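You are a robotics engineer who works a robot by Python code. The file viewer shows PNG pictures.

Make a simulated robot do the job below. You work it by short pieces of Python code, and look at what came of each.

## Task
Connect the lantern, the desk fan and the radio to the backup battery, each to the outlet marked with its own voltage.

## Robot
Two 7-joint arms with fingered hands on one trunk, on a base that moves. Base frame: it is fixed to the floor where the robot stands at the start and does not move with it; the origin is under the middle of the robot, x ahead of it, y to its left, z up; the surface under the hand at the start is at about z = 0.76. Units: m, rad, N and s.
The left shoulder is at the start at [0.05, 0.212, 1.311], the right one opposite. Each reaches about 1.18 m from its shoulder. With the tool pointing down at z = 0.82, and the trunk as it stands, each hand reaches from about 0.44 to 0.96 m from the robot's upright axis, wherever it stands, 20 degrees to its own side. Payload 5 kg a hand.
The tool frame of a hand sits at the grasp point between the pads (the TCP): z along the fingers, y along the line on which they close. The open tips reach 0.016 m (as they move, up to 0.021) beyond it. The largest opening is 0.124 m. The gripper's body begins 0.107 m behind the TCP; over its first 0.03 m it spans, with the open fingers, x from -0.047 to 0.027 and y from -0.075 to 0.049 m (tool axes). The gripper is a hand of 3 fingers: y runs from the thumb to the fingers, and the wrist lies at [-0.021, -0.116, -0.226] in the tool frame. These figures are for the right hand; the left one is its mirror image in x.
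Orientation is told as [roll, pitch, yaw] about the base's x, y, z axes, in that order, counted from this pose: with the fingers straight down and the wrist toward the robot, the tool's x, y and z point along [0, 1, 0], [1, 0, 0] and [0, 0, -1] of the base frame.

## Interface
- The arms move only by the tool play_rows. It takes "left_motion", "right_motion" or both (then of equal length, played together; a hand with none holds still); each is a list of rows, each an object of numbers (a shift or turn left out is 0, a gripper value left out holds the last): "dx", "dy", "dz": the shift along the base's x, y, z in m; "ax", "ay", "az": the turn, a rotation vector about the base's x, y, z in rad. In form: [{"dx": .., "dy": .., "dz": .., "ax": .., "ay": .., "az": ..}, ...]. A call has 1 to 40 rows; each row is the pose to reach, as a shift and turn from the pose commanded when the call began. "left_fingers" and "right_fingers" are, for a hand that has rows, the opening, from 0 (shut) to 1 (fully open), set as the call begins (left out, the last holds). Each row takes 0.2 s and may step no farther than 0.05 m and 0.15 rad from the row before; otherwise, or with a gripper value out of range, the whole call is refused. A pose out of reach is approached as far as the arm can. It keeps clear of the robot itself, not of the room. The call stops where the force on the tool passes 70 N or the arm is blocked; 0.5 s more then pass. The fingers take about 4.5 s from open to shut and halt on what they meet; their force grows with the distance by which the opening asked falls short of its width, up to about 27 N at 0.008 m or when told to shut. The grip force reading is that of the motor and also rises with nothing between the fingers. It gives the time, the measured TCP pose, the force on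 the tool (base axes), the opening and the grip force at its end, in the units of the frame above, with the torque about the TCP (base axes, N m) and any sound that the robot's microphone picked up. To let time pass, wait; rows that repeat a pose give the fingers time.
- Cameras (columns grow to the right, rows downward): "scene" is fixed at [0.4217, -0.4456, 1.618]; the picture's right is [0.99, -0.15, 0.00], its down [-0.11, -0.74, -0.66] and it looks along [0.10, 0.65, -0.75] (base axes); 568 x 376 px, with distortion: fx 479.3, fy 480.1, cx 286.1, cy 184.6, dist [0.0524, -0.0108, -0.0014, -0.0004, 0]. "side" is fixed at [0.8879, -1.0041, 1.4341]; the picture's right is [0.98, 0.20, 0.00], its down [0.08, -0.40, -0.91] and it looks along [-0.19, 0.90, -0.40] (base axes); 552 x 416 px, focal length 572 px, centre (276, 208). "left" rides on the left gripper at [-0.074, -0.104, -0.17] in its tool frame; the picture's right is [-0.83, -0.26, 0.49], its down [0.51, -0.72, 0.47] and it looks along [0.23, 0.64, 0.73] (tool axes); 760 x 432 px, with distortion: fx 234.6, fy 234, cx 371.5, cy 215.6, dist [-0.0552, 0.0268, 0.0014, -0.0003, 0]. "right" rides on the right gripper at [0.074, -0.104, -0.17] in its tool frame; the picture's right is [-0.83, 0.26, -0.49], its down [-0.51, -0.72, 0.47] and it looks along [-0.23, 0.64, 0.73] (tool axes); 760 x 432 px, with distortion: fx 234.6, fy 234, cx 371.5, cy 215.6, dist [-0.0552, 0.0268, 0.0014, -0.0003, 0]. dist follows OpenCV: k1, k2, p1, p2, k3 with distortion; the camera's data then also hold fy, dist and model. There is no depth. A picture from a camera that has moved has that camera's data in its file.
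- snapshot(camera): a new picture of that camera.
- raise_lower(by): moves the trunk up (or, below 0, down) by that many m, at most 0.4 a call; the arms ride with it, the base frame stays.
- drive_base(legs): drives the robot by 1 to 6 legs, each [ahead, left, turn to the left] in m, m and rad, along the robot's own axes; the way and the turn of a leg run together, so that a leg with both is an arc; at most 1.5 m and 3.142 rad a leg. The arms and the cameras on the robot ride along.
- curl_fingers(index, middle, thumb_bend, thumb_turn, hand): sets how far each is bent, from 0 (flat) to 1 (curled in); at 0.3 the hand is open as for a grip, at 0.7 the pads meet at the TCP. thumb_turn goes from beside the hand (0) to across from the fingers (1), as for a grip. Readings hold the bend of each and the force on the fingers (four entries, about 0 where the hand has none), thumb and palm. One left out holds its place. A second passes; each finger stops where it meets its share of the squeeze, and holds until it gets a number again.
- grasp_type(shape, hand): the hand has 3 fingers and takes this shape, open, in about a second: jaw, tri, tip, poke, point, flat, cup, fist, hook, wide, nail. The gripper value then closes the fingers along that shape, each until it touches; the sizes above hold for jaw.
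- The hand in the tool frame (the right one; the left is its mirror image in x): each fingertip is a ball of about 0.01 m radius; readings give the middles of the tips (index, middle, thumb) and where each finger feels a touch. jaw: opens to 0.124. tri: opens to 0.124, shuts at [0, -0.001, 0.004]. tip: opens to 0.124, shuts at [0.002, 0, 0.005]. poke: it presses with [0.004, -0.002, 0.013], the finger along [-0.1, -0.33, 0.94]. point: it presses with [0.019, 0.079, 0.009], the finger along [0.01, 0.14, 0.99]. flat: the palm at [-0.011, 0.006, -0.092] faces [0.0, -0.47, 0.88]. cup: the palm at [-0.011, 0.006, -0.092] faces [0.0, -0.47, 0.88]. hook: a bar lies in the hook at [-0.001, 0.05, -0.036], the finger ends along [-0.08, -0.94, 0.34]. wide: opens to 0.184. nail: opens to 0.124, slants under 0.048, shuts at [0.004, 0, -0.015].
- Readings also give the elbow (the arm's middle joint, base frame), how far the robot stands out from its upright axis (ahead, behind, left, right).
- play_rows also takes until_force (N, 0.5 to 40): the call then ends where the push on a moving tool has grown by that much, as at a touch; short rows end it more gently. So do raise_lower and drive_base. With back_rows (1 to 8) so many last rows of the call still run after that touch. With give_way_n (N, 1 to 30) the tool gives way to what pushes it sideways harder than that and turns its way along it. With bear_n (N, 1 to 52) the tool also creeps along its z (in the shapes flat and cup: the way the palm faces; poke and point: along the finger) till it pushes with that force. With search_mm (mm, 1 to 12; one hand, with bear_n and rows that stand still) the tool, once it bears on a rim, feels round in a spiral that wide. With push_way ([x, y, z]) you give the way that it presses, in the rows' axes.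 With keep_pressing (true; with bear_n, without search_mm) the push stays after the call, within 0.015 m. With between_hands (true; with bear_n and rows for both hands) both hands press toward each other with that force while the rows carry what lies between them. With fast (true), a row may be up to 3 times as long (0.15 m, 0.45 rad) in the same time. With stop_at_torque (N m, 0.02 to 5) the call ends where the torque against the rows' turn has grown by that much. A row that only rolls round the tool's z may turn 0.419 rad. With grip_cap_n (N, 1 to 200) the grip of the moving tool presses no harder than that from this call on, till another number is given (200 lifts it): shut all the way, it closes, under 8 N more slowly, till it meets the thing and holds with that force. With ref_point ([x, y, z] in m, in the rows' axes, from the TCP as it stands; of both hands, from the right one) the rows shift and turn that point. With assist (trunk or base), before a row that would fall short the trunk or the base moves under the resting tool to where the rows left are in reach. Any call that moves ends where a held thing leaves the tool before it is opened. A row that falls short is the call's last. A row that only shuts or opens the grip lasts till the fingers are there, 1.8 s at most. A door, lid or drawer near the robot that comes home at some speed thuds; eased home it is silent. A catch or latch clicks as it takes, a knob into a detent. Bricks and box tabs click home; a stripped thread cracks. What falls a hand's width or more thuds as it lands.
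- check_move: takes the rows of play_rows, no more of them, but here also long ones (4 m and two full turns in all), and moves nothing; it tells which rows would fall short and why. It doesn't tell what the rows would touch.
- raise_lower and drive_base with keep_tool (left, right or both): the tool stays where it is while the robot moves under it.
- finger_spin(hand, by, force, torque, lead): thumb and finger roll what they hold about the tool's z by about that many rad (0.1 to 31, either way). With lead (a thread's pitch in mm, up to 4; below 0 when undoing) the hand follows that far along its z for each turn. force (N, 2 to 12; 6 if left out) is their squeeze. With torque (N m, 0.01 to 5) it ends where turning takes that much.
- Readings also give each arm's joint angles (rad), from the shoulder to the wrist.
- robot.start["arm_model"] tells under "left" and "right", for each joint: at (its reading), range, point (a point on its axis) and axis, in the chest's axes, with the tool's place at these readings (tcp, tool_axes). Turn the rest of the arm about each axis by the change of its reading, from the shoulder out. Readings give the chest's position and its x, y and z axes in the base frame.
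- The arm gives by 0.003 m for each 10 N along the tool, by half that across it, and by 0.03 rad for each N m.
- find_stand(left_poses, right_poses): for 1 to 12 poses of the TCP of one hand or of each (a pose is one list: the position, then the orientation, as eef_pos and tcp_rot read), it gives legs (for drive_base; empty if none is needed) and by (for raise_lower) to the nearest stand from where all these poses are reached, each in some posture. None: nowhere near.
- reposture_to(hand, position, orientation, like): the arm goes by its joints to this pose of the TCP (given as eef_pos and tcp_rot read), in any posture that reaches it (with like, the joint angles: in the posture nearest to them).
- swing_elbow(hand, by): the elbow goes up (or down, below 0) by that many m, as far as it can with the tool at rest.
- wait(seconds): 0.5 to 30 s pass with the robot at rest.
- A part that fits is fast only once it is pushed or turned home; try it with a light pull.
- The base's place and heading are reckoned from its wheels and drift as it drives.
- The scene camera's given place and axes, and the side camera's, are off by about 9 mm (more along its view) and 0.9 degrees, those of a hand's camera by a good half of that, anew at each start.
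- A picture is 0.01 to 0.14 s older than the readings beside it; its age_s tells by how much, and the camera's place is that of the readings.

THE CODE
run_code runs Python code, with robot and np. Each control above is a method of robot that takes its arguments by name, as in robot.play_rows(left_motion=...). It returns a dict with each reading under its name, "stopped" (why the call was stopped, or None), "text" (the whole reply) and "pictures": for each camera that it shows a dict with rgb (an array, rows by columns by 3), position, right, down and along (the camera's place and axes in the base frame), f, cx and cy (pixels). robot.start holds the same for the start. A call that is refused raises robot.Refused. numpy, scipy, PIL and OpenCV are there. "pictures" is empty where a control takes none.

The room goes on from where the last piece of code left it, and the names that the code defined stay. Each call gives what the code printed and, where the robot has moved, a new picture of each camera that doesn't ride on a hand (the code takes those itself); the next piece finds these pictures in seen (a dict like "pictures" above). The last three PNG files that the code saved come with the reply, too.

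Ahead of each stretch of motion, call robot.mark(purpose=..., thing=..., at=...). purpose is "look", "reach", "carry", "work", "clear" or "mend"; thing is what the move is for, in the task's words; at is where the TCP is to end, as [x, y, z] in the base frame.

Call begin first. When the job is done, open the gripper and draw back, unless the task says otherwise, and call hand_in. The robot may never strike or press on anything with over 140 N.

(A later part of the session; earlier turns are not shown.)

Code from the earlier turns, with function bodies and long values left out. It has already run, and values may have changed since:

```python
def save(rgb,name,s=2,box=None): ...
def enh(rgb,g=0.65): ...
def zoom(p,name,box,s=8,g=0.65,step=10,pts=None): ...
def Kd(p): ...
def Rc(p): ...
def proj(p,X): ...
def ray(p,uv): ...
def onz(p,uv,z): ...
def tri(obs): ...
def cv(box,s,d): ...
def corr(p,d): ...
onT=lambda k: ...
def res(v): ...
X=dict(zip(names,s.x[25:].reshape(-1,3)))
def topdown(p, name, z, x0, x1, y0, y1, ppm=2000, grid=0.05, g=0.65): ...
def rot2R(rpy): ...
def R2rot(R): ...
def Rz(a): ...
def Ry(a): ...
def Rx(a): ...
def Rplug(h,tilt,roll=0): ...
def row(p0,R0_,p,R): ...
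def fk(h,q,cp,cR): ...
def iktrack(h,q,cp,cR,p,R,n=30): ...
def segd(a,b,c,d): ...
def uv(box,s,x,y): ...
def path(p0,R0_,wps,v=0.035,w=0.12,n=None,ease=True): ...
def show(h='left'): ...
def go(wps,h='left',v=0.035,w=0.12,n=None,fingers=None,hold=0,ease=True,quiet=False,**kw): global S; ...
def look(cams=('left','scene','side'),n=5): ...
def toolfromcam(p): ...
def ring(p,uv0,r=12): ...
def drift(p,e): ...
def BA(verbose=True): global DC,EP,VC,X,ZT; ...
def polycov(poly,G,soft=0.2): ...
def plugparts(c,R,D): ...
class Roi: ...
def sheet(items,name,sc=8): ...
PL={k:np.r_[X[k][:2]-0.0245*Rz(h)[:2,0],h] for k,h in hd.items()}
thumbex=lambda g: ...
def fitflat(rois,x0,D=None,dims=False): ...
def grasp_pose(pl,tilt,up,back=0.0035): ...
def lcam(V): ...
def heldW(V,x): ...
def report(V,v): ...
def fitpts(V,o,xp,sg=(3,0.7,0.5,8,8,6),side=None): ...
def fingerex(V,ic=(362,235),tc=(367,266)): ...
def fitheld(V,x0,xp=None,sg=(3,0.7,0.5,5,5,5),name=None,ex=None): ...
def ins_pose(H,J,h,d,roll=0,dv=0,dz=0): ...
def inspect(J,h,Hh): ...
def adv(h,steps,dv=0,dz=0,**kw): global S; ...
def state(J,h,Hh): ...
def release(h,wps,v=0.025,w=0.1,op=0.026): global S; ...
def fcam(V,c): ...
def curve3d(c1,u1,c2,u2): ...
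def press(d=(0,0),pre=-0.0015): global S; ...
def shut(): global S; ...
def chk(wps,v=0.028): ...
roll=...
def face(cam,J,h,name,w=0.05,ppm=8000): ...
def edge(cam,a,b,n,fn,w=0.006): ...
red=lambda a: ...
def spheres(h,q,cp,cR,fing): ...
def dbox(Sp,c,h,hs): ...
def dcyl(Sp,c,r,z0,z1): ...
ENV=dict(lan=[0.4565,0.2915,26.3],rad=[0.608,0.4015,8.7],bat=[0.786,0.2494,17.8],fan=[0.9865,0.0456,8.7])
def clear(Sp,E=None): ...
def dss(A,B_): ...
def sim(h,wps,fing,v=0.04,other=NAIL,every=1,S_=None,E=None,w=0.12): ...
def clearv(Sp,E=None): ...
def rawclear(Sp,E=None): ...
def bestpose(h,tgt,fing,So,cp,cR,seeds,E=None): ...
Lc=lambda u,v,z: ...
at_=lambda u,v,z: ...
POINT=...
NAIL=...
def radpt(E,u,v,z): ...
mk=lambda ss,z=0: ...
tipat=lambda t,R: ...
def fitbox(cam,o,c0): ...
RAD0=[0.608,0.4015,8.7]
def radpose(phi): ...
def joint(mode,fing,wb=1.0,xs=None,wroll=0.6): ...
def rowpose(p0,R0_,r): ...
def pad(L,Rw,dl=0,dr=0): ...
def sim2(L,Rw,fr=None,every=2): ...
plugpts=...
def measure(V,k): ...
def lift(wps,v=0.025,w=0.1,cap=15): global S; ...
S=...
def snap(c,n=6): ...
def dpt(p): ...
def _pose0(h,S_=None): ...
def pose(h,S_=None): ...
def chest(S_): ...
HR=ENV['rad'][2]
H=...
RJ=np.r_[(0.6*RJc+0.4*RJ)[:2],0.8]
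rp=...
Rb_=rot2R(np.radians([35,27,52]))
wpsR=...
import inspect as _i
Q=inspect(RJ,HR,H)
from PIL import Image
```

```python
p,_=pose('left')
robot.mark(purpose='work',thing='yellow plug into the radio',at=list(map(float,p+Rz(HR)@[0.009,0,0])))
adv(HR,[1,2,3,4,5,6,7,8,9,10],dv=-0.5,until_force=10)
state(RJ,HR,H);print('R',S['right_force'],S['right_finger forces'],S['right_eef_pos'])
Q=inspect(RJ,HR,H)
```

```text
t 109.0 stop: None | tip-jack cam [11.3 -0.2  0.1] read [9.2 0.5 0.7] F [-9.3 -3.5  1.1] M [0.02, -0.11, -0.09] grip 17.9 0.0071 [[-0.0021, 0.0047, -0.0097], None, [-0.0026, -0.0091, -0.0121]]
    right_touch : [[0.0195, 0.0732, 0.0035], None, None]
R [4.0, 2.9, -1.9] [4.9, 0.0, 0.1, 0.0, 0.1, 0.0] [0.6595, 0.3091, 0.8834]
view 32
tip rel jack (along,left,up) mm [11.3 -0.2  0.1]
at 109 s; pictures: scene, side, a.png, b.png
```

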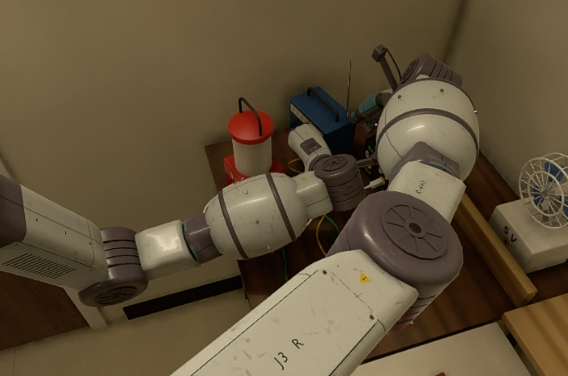

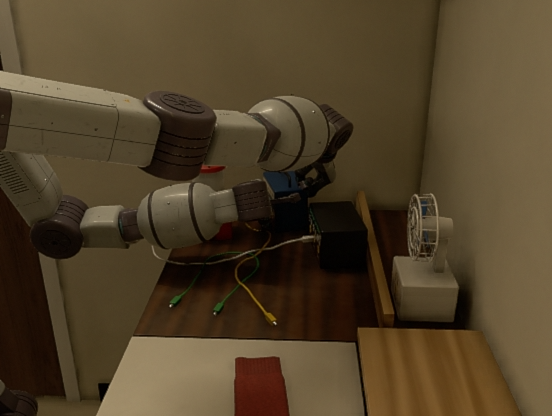

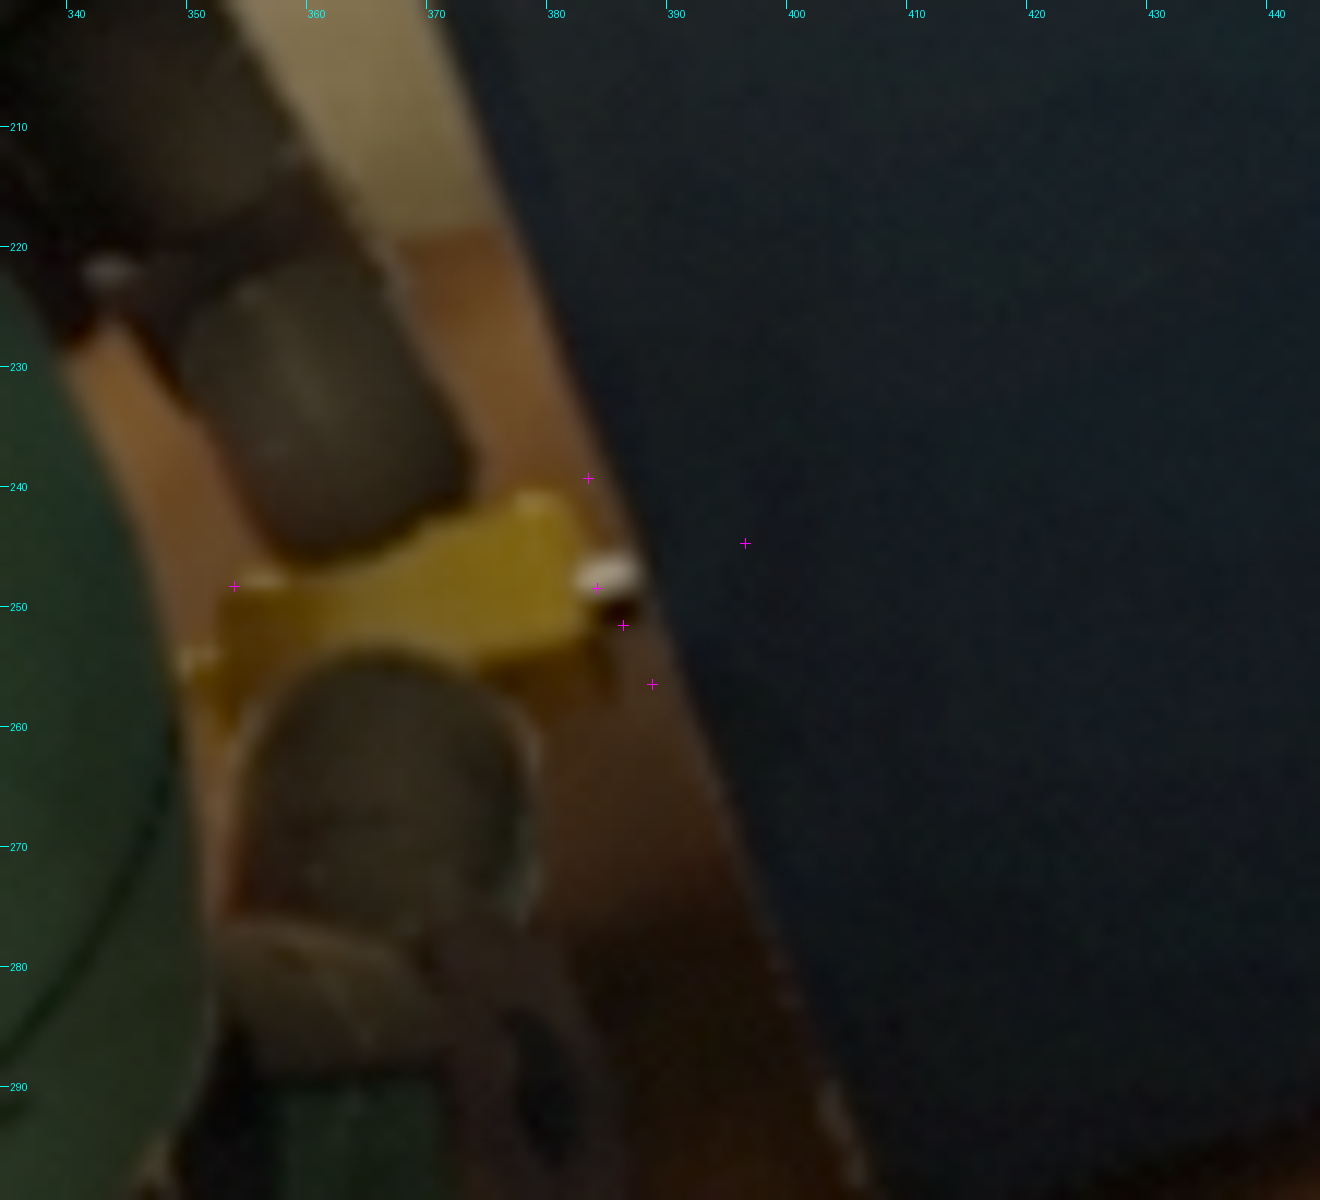

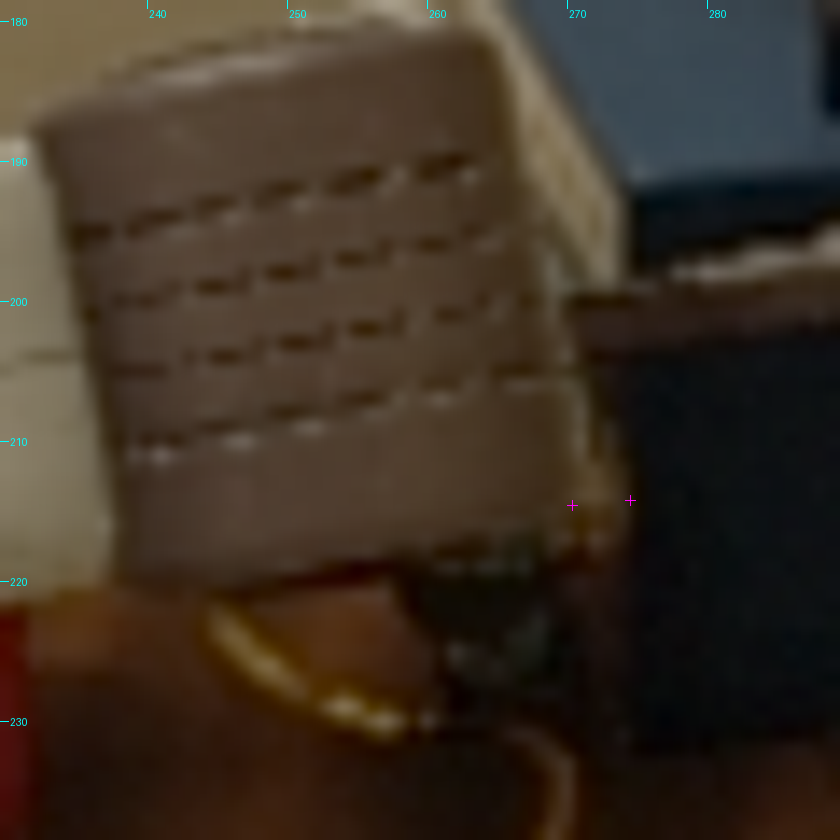

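```python
p,_=pose('left')
robot.mark(purpose='work',thing='yellow plug into the radio',at=list(map(float,p+Rz(HR)@[0.005,0,0])))
adv(HR,[1,2,3,4,5],dv=-0.5,until_force=4)
state(RJ,HR,H);print('R',S['right_force'],S['right_finger forces'],S['right_eef_pos'])
Q=inspect(RJ,HR,H)
```

```text
t 110.8 stop: stopped in row 5 (left hand): the force on the tool changed by as much as was asked; the commanded pose now lies on the row's line, as far along as the tool got | tip-jack cam [13.5 -0.1  1.2] read [12.9 -0.2  1.1] F [-5.5  0.9  0.4] M [0.03, -0.07, -0.07] grip 18.1 0.0071 [[-0.0019, 0.005, -0.0103], None, [-0.0003, -0.0081, -0.0115]]
    right_touch : [[0.0202, 0.0702, 0.0052], None, None]
    stopped in row 5 (left hand) : the force on the tool changed by as much as was asked; the commanded pose now lies on the row's line, as far along as the tool got
R [5.1, 3.1, -0.3] [5.9, 0.0, 0.0, 0.1, 0.0, 0.0] [0.6619, 0.3105, 0.8829]
view 33
tip rel jack (along,left,up) mm [13.5 -0.1  1.2]
at 111 s; pictures: scene, side, a.png, b.png
```

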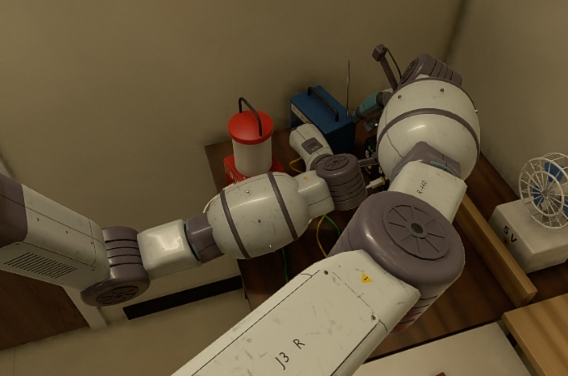

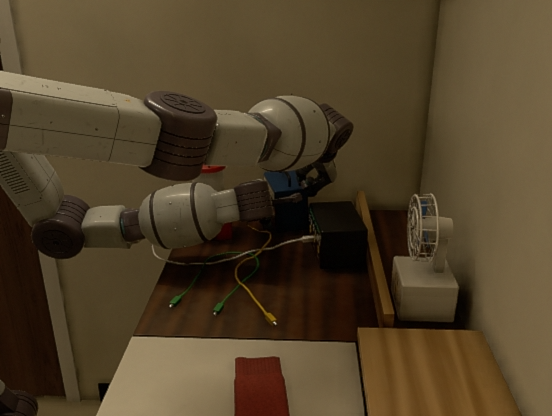

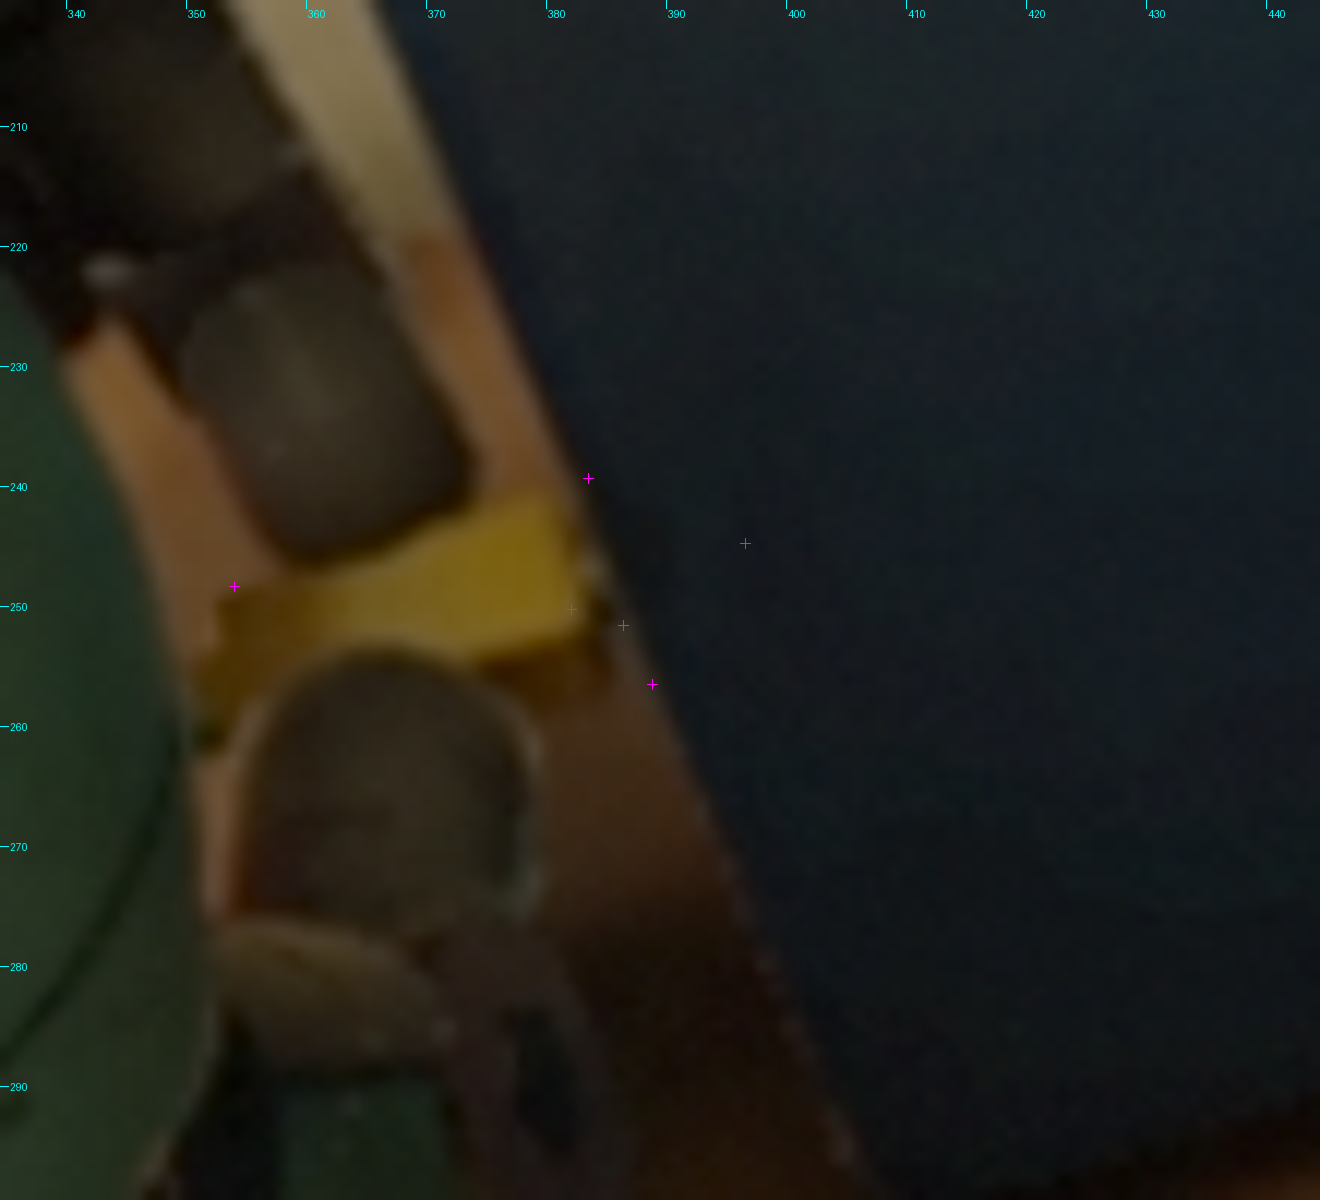

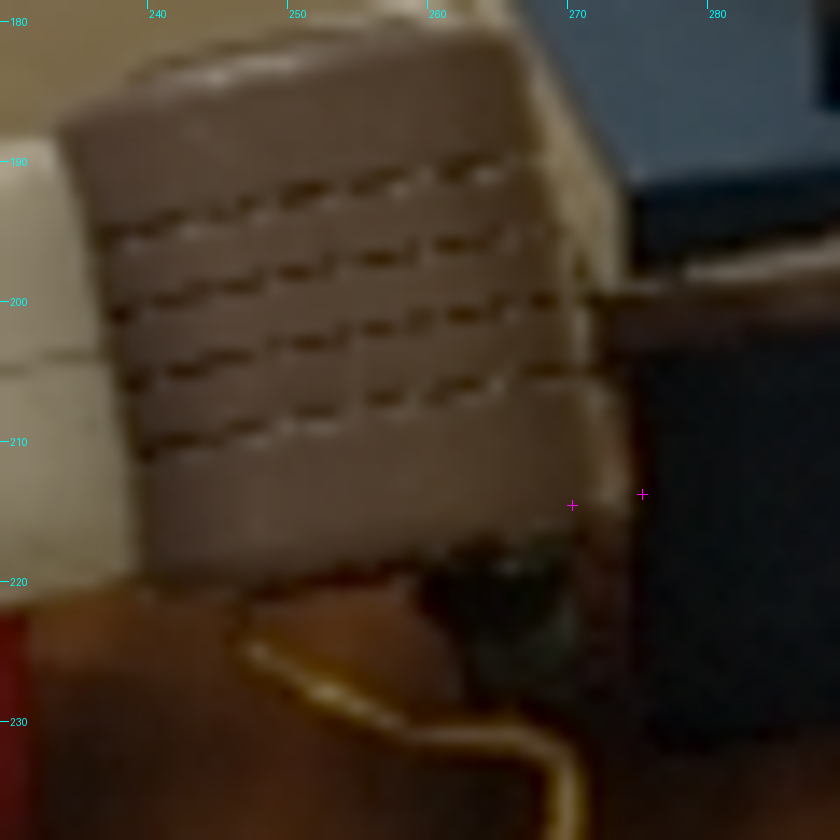

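```python
p,_=pose('left')
robot.mark(purpose='work',thing='yellow plug into the radio',at=list(map(float,p+Rz(HR)@[0.003,0,0])))
adv(HR,[1,2,3,4],until_force=6)
state(RJ,HR,H);print('R',S['right_force'],S['right_finger forces'],S['right_eef_pos'])
Q=inspect(RJ,HR,H)
```

```text
t 111.9 stop: None | tip-jack cam [15.3 -1.   0.2] read [13.6 -0.9  0.8] F [-9.7  1.   0. ] M [0.02, -0.08, -0.07] grip 18.0 0.0071 [[-0.0026, 0.0052, -0.0099], None, [0.0001, -0.0075, -0.0114]]
    right_touch : [[0.0192, 0.0722, 0.0032], None, None]
R [5.5, 4.0, -0.3] [6.7, 0.0, 0.1, 0.0, 0.0, 0.0] [0.6622, 0.3101, 0.8826]
view 34
tip rel jack (along,left,up) mm [15.3 -1.   0.2]
at 112 s; pictures: scene, side, a.png, b.png
```

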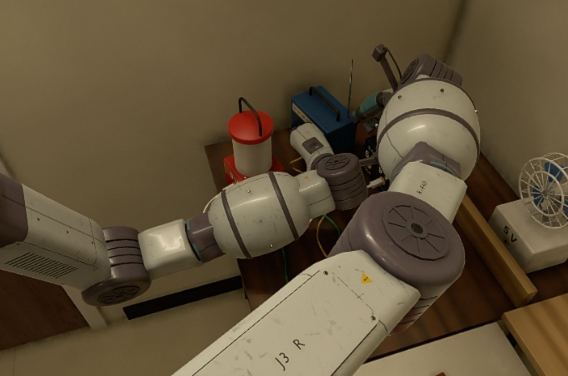

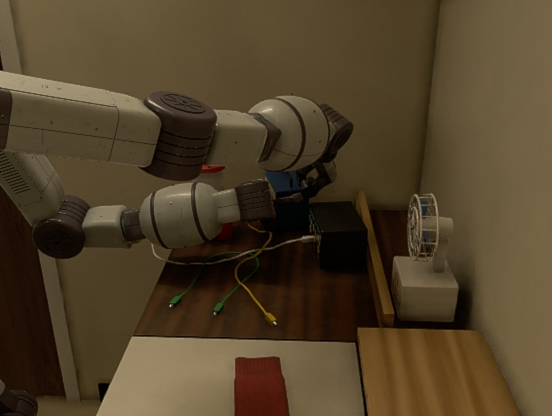

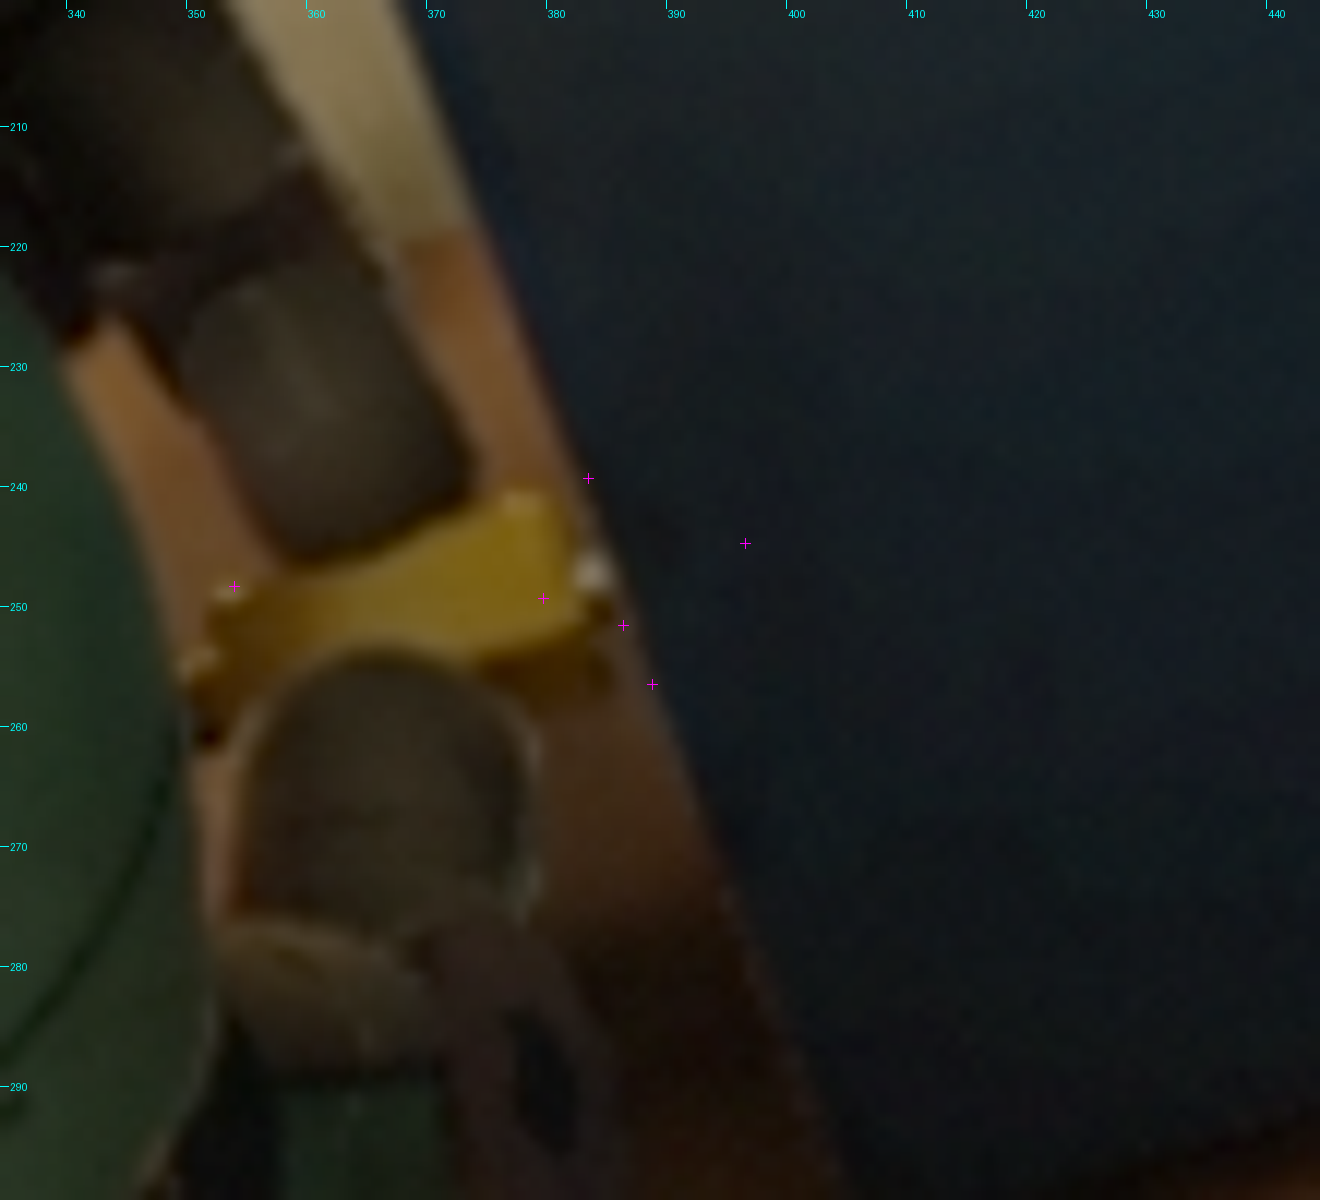

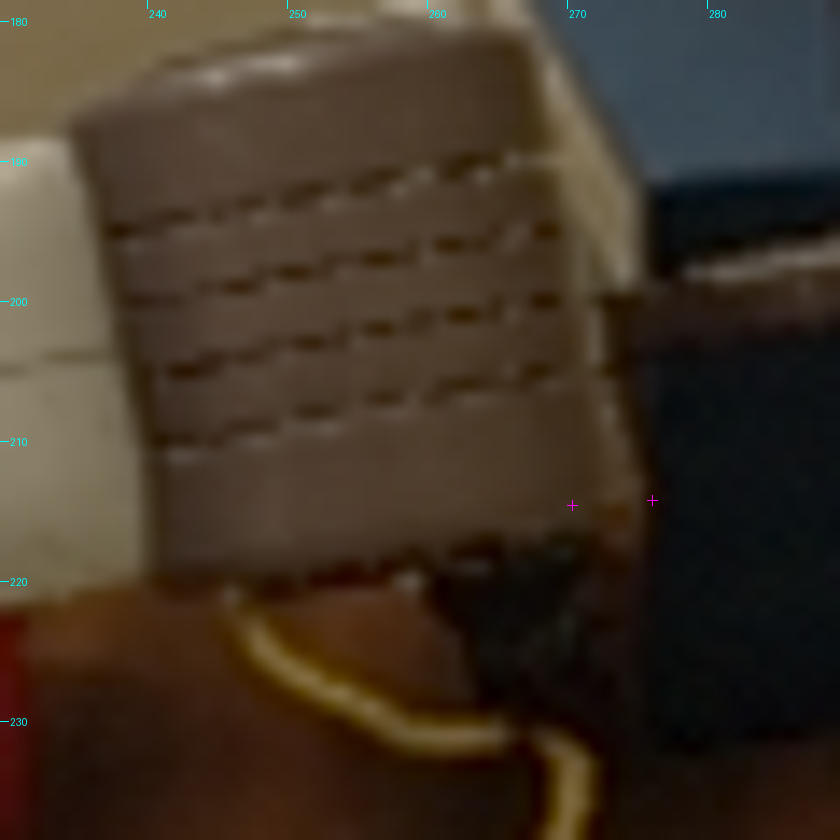

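```python
p,_=pose('left')
robot.mark(purpose='work',thing='yellow plug into the radio',at=list(map(float,p+Rz(HR)@[0.003,0,0])))
adv(HR,[1,2,3,4,5],until_force=6)
state(RJ,HR,H);print('R',S['right_force'],S['right_finger forces'],S['right_eef_pos'])
Q=inspect(RJ,HR,H)
```

```text
t 113.3 stop: None | tip-jack cam [20.4 -1.1 -0.9] read [19.1 -0.7  1.1] F [-13.   -0.8   1.5] M [0.06, -0.16, -0.08] grip 18.3 0.0072 [[-0.0019, 0.0055, -0.0104], None, [-0.0007, -0.0077, -0.0119]]
    right_touch : [[0.0202, 0.0714, 0.0037], None, None]
    heard : snap
R [6.5, 3.9, -1.2] [7.4, 0.1, 0.0, 0.0, 0.0, 0.2] [0.663, 0.3104, 0.8837]
view 35
tip rel jack (along,left,up) mm [20.5 -1.1 -0.8]
at 113 s; pictures: scene, side, a.png, b.png
```

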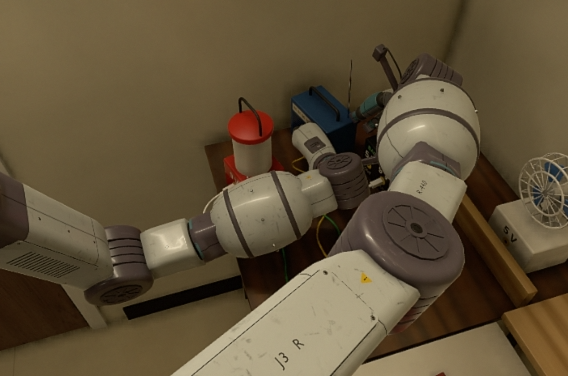

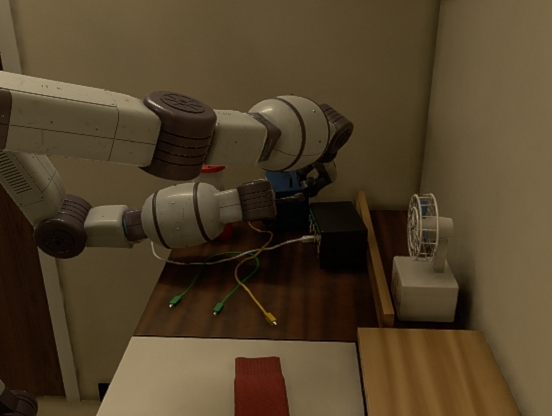

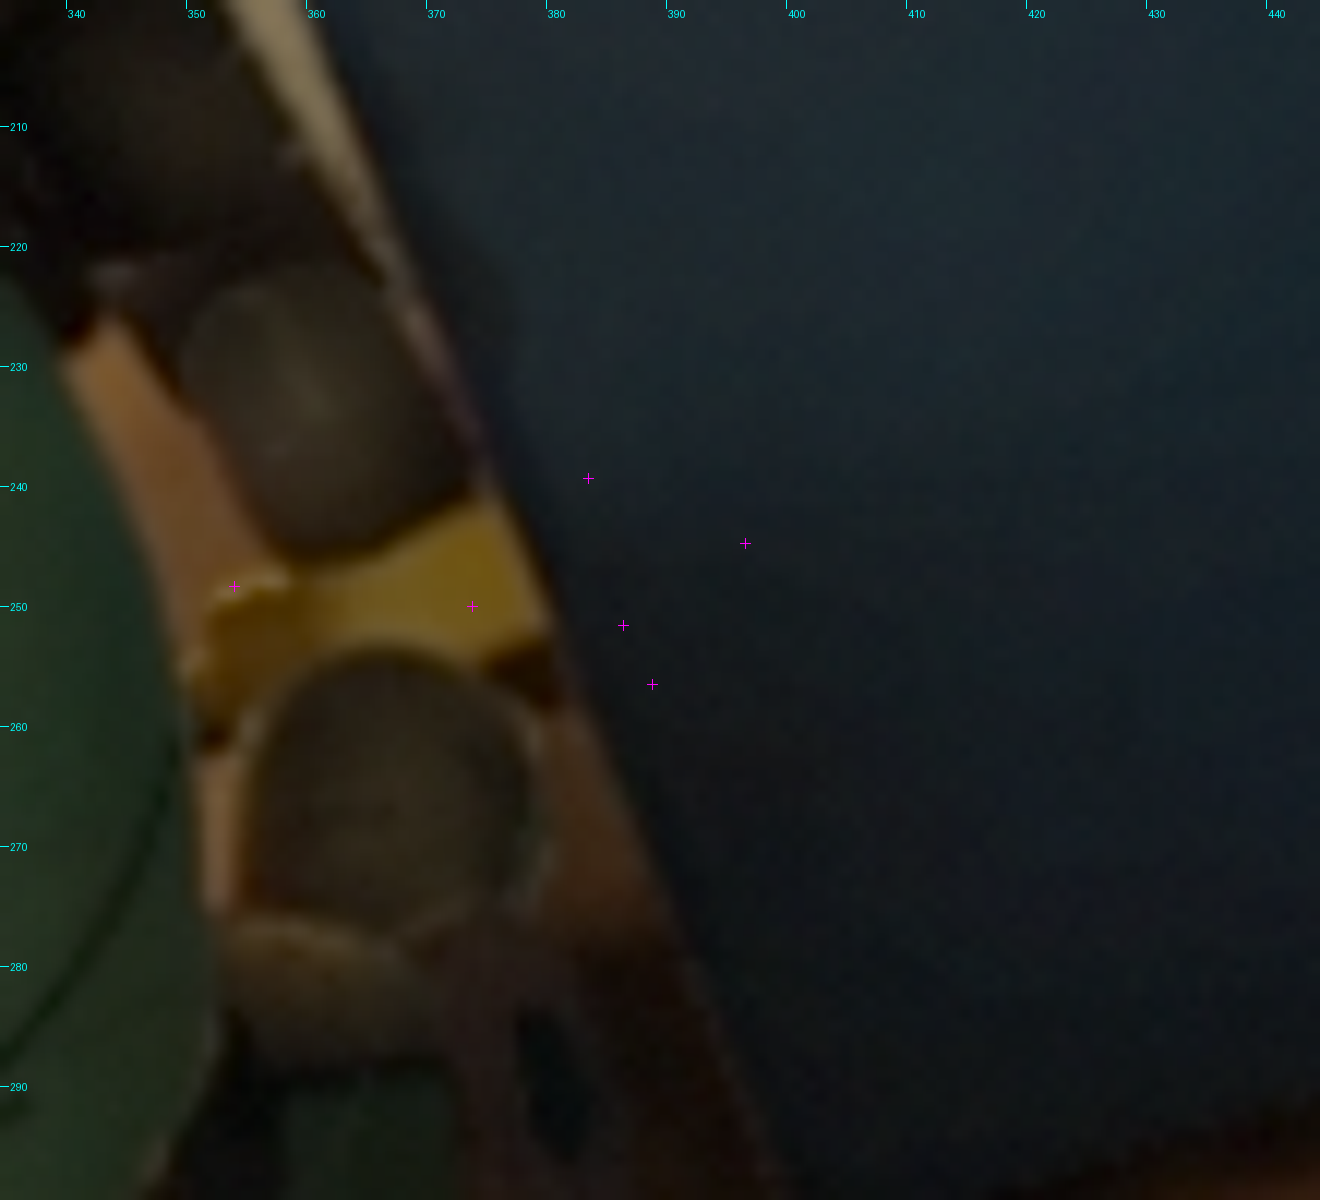

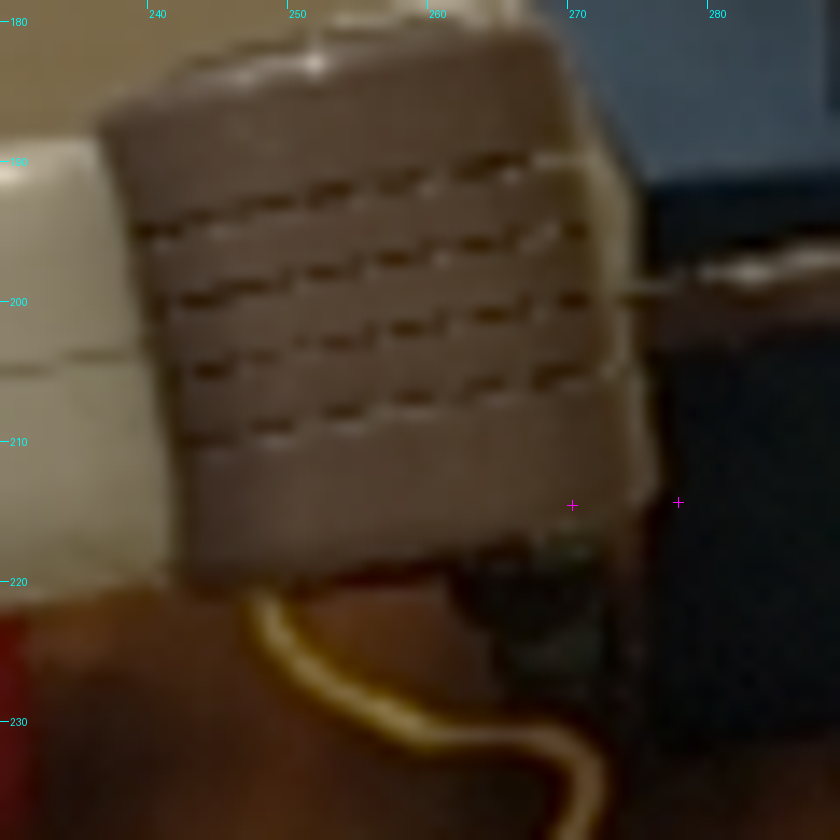

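```python
p,_=pose('left');u=Rz(HR)[:,0]
robot.mark(purpose='work',thing='light pull on the plug in the radio',at=list(map(float,p-0.002*u)))
row=lambda v:dict(zip(['dx','dy','dz'],map(float,v)))
L=[row(-u*s/1e3) for s in (2,4,6,7,8,8,8)]
Rw=[row(u*s/1e3+[0,0,s/3e3]) for s in (2,5,8,11,14,14,14)]
S=robot.play_rows(left_motion=L,right_motion=Rw)
state(RJ,HR,H);print('R',S['right_force'],S['right_finger forces'],S['right_eef_pos'])
Q=inspect(RJ,HR,H)
```

```text
t 114.9 stop: None | tip-jack cam [17.4 -1.8  0.3] read [16.5 -1.2  0.8] F [ 3.4 -1.3  0. ] M [-0.02, 0.07, 0.0] grip 18.4 0.0069 [[-0.0027, 0.0039, -0.0111], None, [-0.0025, -0.0088, -0.0122]]
R [-0.4, -1.2, -0.2] [0.0, 0.0, 0.1, 0.1, 0.0, 0.0] [0.6732, 0.3137, 0.8884]
view 36
tip rel jack (along,left,up) mm [17.4 -1.8  0.3]
at 115 s; pictures: scene, side, a.png, b.png
```

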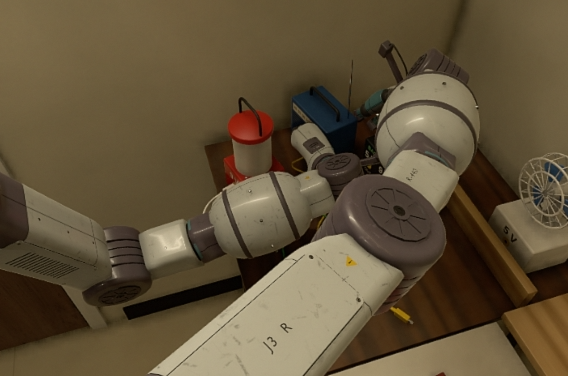

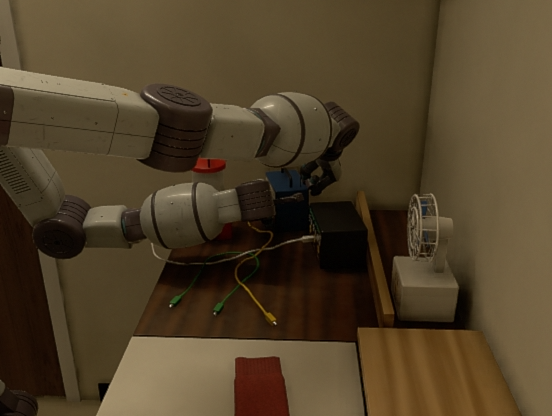

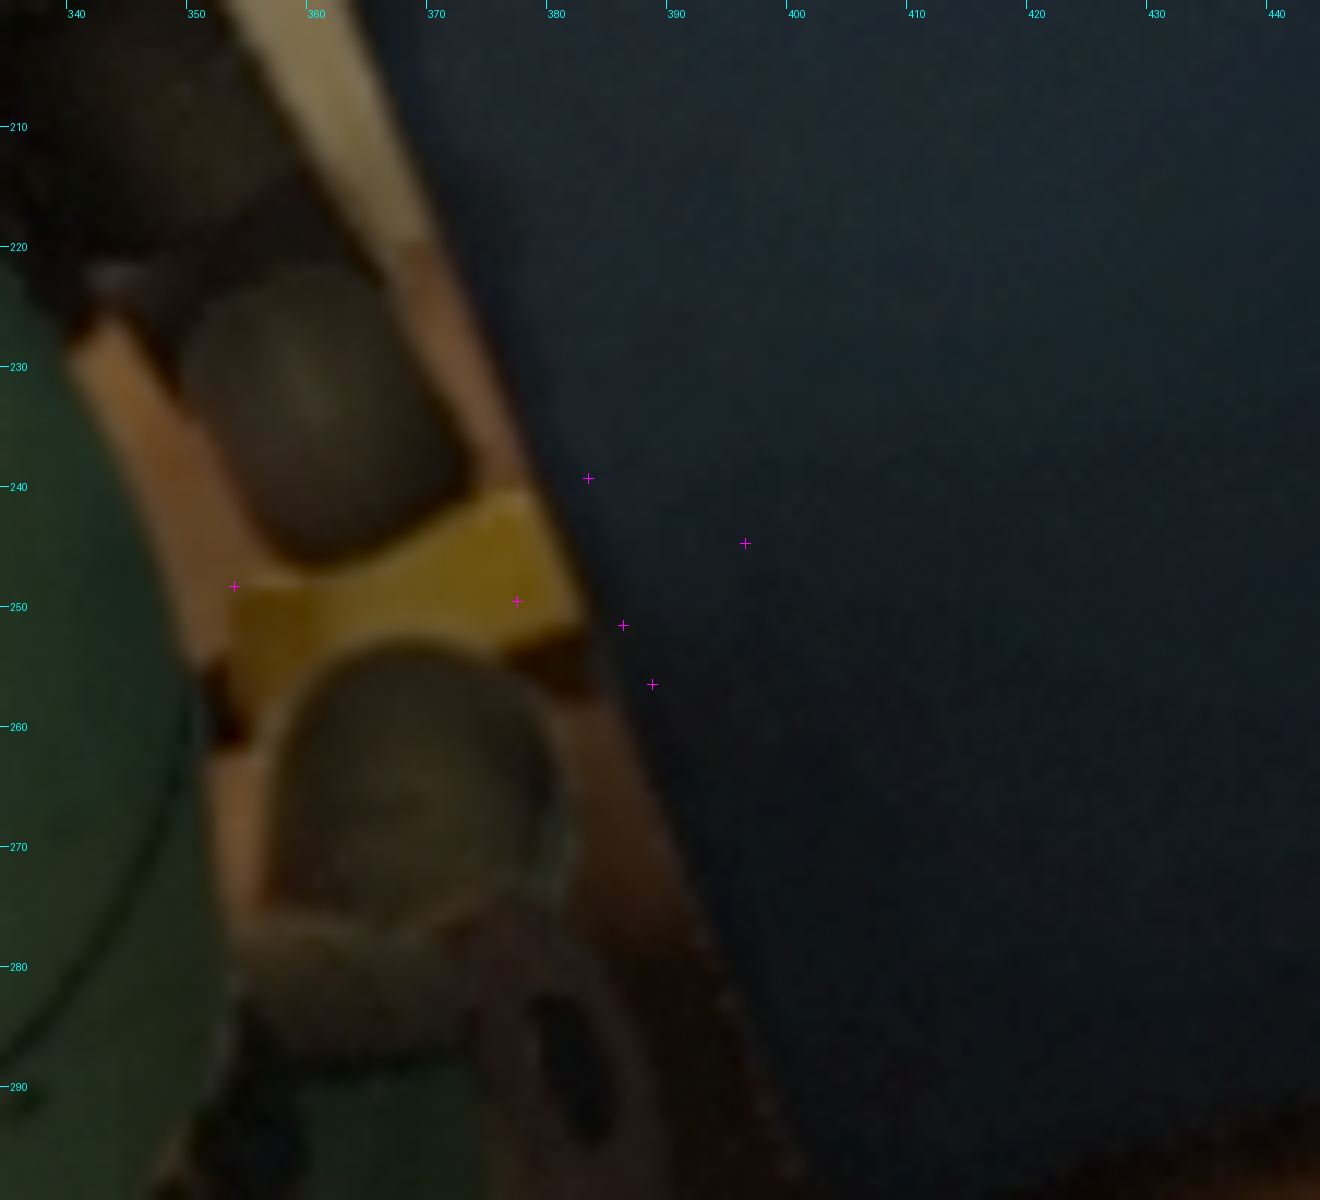

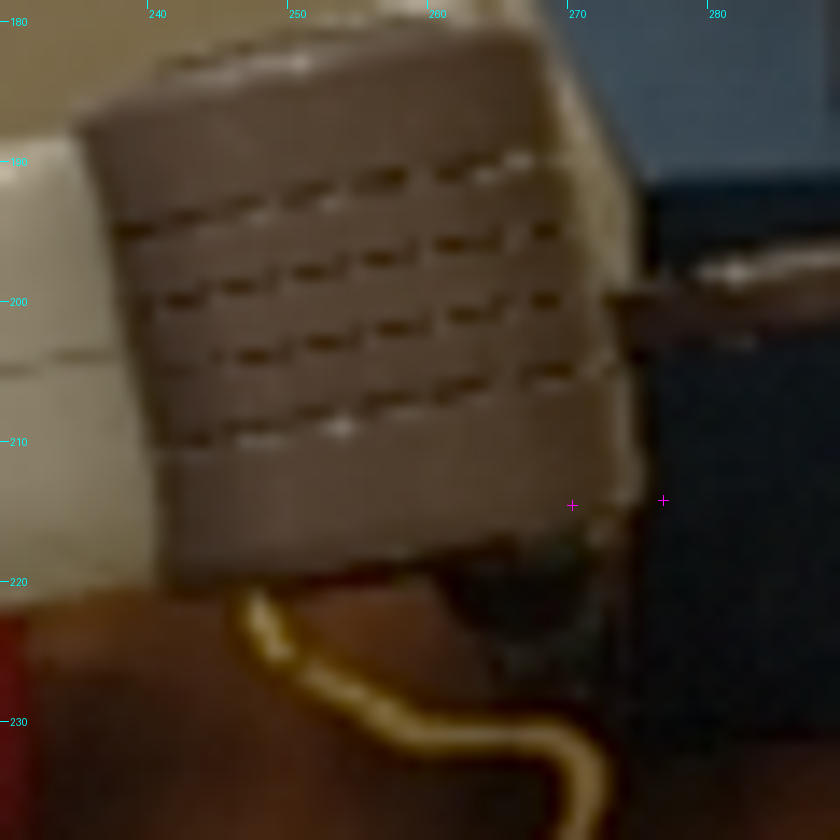

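```python
print(PL,ENV,NAIL,POINT,wpsR)
Q=look()
zoom(Q['side'],'a.png',(140,210,380,340),5,pts=np.vstack([proj(fcam(Q,'side'),plugpts(k)) for k in ('gA','gB','yB')]))
```

```text
{'wA': array([0.6422, 0.2225, 3.5   ]), 'wB': array([0.6615, 0.1237, 0.2485]), 'yA': array([  0.7827,  -0.006 , -53.8926]), 'yB': array([  0.7006,  -0.064 , -54.7319]), 'gA': array([  0.4762,  -0.0463, -91.5626]), 'gB': array([  0.5744,  -0.0531, -96.1891])} {'lan': [np.float64(0.45013920128997337), np.float64(0.2876715015511909), np.float64(25.620784501244668)], 'rad': [np.float64(0.6243353332537251), np.float64(0.4054133608458826), np.float64(23.29775943841821)], 'bat': [0.786, 0.2494, 17.8], 'fan': [0.9865, 0.0456, 8.7]} [(0.011, -0.03, -0.105, 0.019), (0.006, -0.042, -0.07, 0.016), (0.004, -0.045, -0.046, 0.012), (0.003, -0.046, -0.022, 0.011), (0.003, -0.018, -0.016, 0.0105), (0.012, 0.035, -0.078, 0.012), (0.01, 0.043, -0.059, 0.011), (0.009, 0.051, -0.039, 0.011), (0.007, 0.03, -0.017, 0.0105), (0.005, 0.013, -0.014, 0.01), (-0.016, 0.038, -0.033, 0.012), (-0.016, 0.038, -0.056, 0.011), (-0.015, 0.008, -0.034, 0.012)] [(0.011, -0.03, -0.105, 0.019), (0.016, -0.016, -0.068, 0.017), (0.021, 0.006, -0.04, 0.015), (0.014, 0.035, -0.078, 0.012), (0.018, 0.068, -0.044, 0.012), (0.019, 0.078, 0.0, 0.01), (-0.016, 0.036, -0.033, 0.012), (-0.015, 0.006, -0.038, 0.012), (0.0225, 0.037, -0.032, 0.011)] [((0.76, 0.0, 1.02), array([[-0.5497,  0.6364, -0.5411],
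       [ 0.6966,  0.7068,  0.1235],
       [ 0.4611, -0.309 , -0.8318]])), (array([0.7276, 0.2714, 0.9648]), array([[-0.4852,  0.5486, -0.6809],
       [ 0.7095,  0.7021,  0.0601],
       [ 0.5111, -0.454 , -0.7299]])), (array([0.6739, 0.3103, 0.8828]), array([[-0.4852,  0.5486, -0.6809],
       [ 0.7095,  0.7021,  0.0601],
       [ 0.5111, -0.454 , -0.7299]]))]
view 37
at 115 s; pictures: a.png
```

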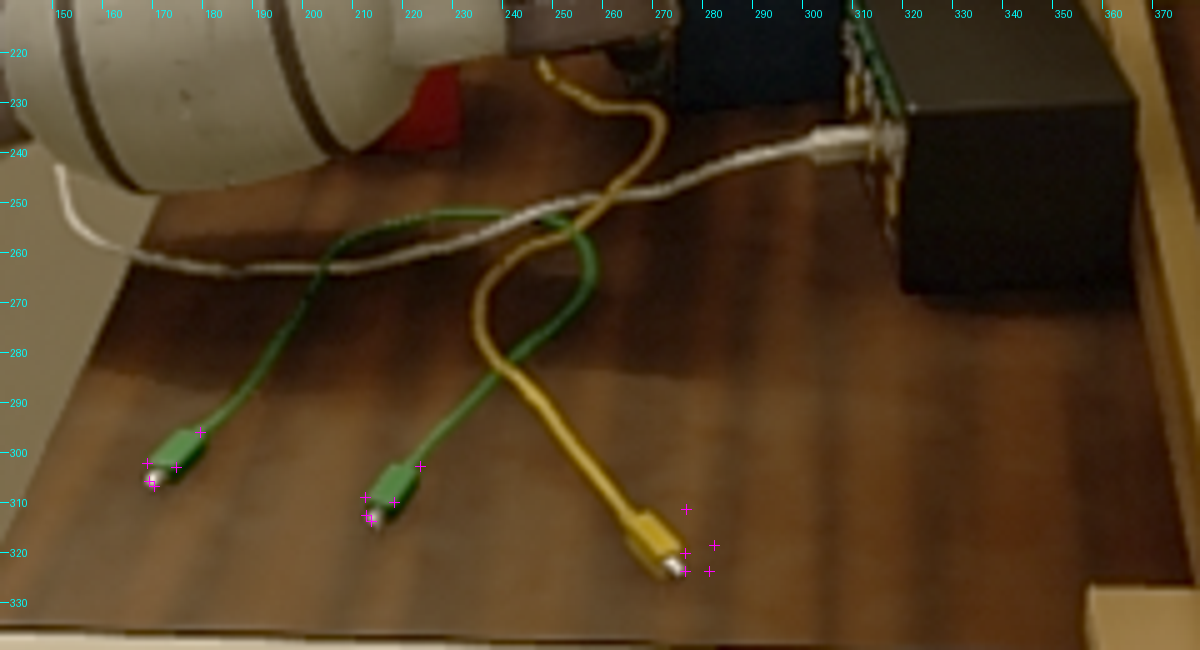

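```python
print({k:np.round(v,4).tolist() for k,v in X.items()})
def moved(k,c0,c): return np.r_[c[:2],0]+Rz(c[2]-c0[2])@(X[k]-np.r_[c0[:2],0])
rk=[k for k in X if k.lower().startswith('r')];print(rk)
zoom(Q['scene'],'a.png',(275,50,385,165),10,pts=proj(fcam(Q,'scene'),[moved(k,RAD0,ENV['rad']) for k in rk]))
zoom(Q['side'],'b.png',(255,160,335,245),12,pts=proj(fcam(Q,'side'),[moved(k,RAD0,ENV['rad']) for k in rk]))
for c in('scene','side'): print({k:np.round(proj(fcam(Q,c),moved(k,RAD0,ENV['rad']))[0],1).tolist() for k in rk})
```

```text
{'J12': [0.7505, 0.1805, 0.7999], 'J5': [0.7168, 0.2857, 0.7999], 'J9': [0.7336, 0.2331, 0.7999], 'bBbn': [0.8651, 0.1851, 0.7601], 'bBff': [0.7101, 0.3141, 0.7607], 'bBfn': [0.7615, 0.1551, 0.761], 'bTbf': [0.8113, 0.3448, 0.858], 'bTbn': [0.8619, 0.1861, 0.858], 'bTff': [0.7102, 0.3122, 0.8576], 'bTfn': [0.7611, 0.1545, 0.858], 'fBbn': [1.0528, -0.0036, 0.7591], 'fBfn': [0.9461, -0.0201, 0.7591], 'fTbn': [1.049, -0.005, 0.8438], 'fTff': [0.924, 0.0962, 0.8439], 'fTfn': [0.9421, -0.0203, 0.8437], 'gA': [0.4756, -0.069, 0.7651], 'gB': [0.5721, -0.0762, 0.7649], 'lBbn': [0.517, 0.2659, 0.7605], 'lBfn': [0.43, 0.2259, 0.7605], 'lTbn': [0.5174, 0.2667, 0.8427], 'lTff': [0.3854, 0.3103, 0.8428], 'lTfn': [0.4292, 0.2242, 0.8429], 'rBbn': [0.662, 0.3388, 0.7604], 'rBfn': [0.5763, 0.3239, 0.7605], 'rJ': [0.57, 0.3499, 0.8], 'rTbf': [0.6395, 0.4807, 0.878], 'rTbn': [0.6618, 0.3356, 0.8782], 'rTfn': [0.5771, 0.322, 0.8778], 'railBfn': [0.9078, -0.0859, 0.7602], 'railTbf': [0.8359, 0.5221, 0.8169], 'railTbn': [0.9287, -0.0832, 0.817], 'railTff': [0.8161, 0.5191, 0.8168], 'railTfn': [0.9112, -0.0847, 0.8166], 'tabBL': [0.9795, 0.5441, 0.76], 'tabFL': [0.3476, 0.4435, 0.7591], 'wA': [0.6634, 0.2268, 0.7648], 'wB': [0.6848, 0.1227, 0.7648], 'yA':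 [0.7961, -0.0251, 0.7651], 'yB': [0.7137, -0.0828, 0.765], 'c1': [0.4754, 0.1023, 0.7627], 'c2': [0.5708, 0.1186, 0.7648], 'c3': [0.6063, 0.1228, 0.7649], 'c4': [0.5973, 0.1628, 0.7619], 'c5': [0.5924, 0.0576, 0.7627], 'fTbf': [1.0292, 0.1119, 0.8437], 'rTff': [0.5541, 0.4679, 0.878]}
['rBbn', 'rBfn', 'rJ', 'rTbf', 'rTbn', 'rTfn', 'railBfn', 'railTbf', 'railTbn', 'railTff', 'railTfn', 'rTff']
{'rBbn': [349.0, 155.0], 'rBfn': [320.5, 169.2], 'rJ': [314.1, 151.3], 'rTbf': [318.1, 85.8], 'rTbn': [354.6, 119.7], 'rTfn': [323.9, 133.9], 'railBfn': [554.5, 256.7], 'railTbf': [376.0, 76.9], 'railTbn': [574.2, 236.5], 'railTff': [370.1, 79.4], 'railTfn': [567.7, 240.1], 'rTff': [288.3, 97.9]}
{'rBbn': [304.6, 228.9], 'rBfn': [273.0, 232.2], 'rJ': [270.1, 214.7], 'rTbf': [292.3, 169.8], 'rTbn': [305.5, 188.7], 'rTfn': [273.2, 191.6], 'railBfn': [446.3, 317.5], 'railTbf': [357.2, 182.9], 'railTbn': [459.6, 292.6], 'railTff': [350.8, 183.5], 'railTfn': [451.2, 293.4], 'rTff': [262.3, 172.0]}
at 115 s; pictures: a.png, b.png
```

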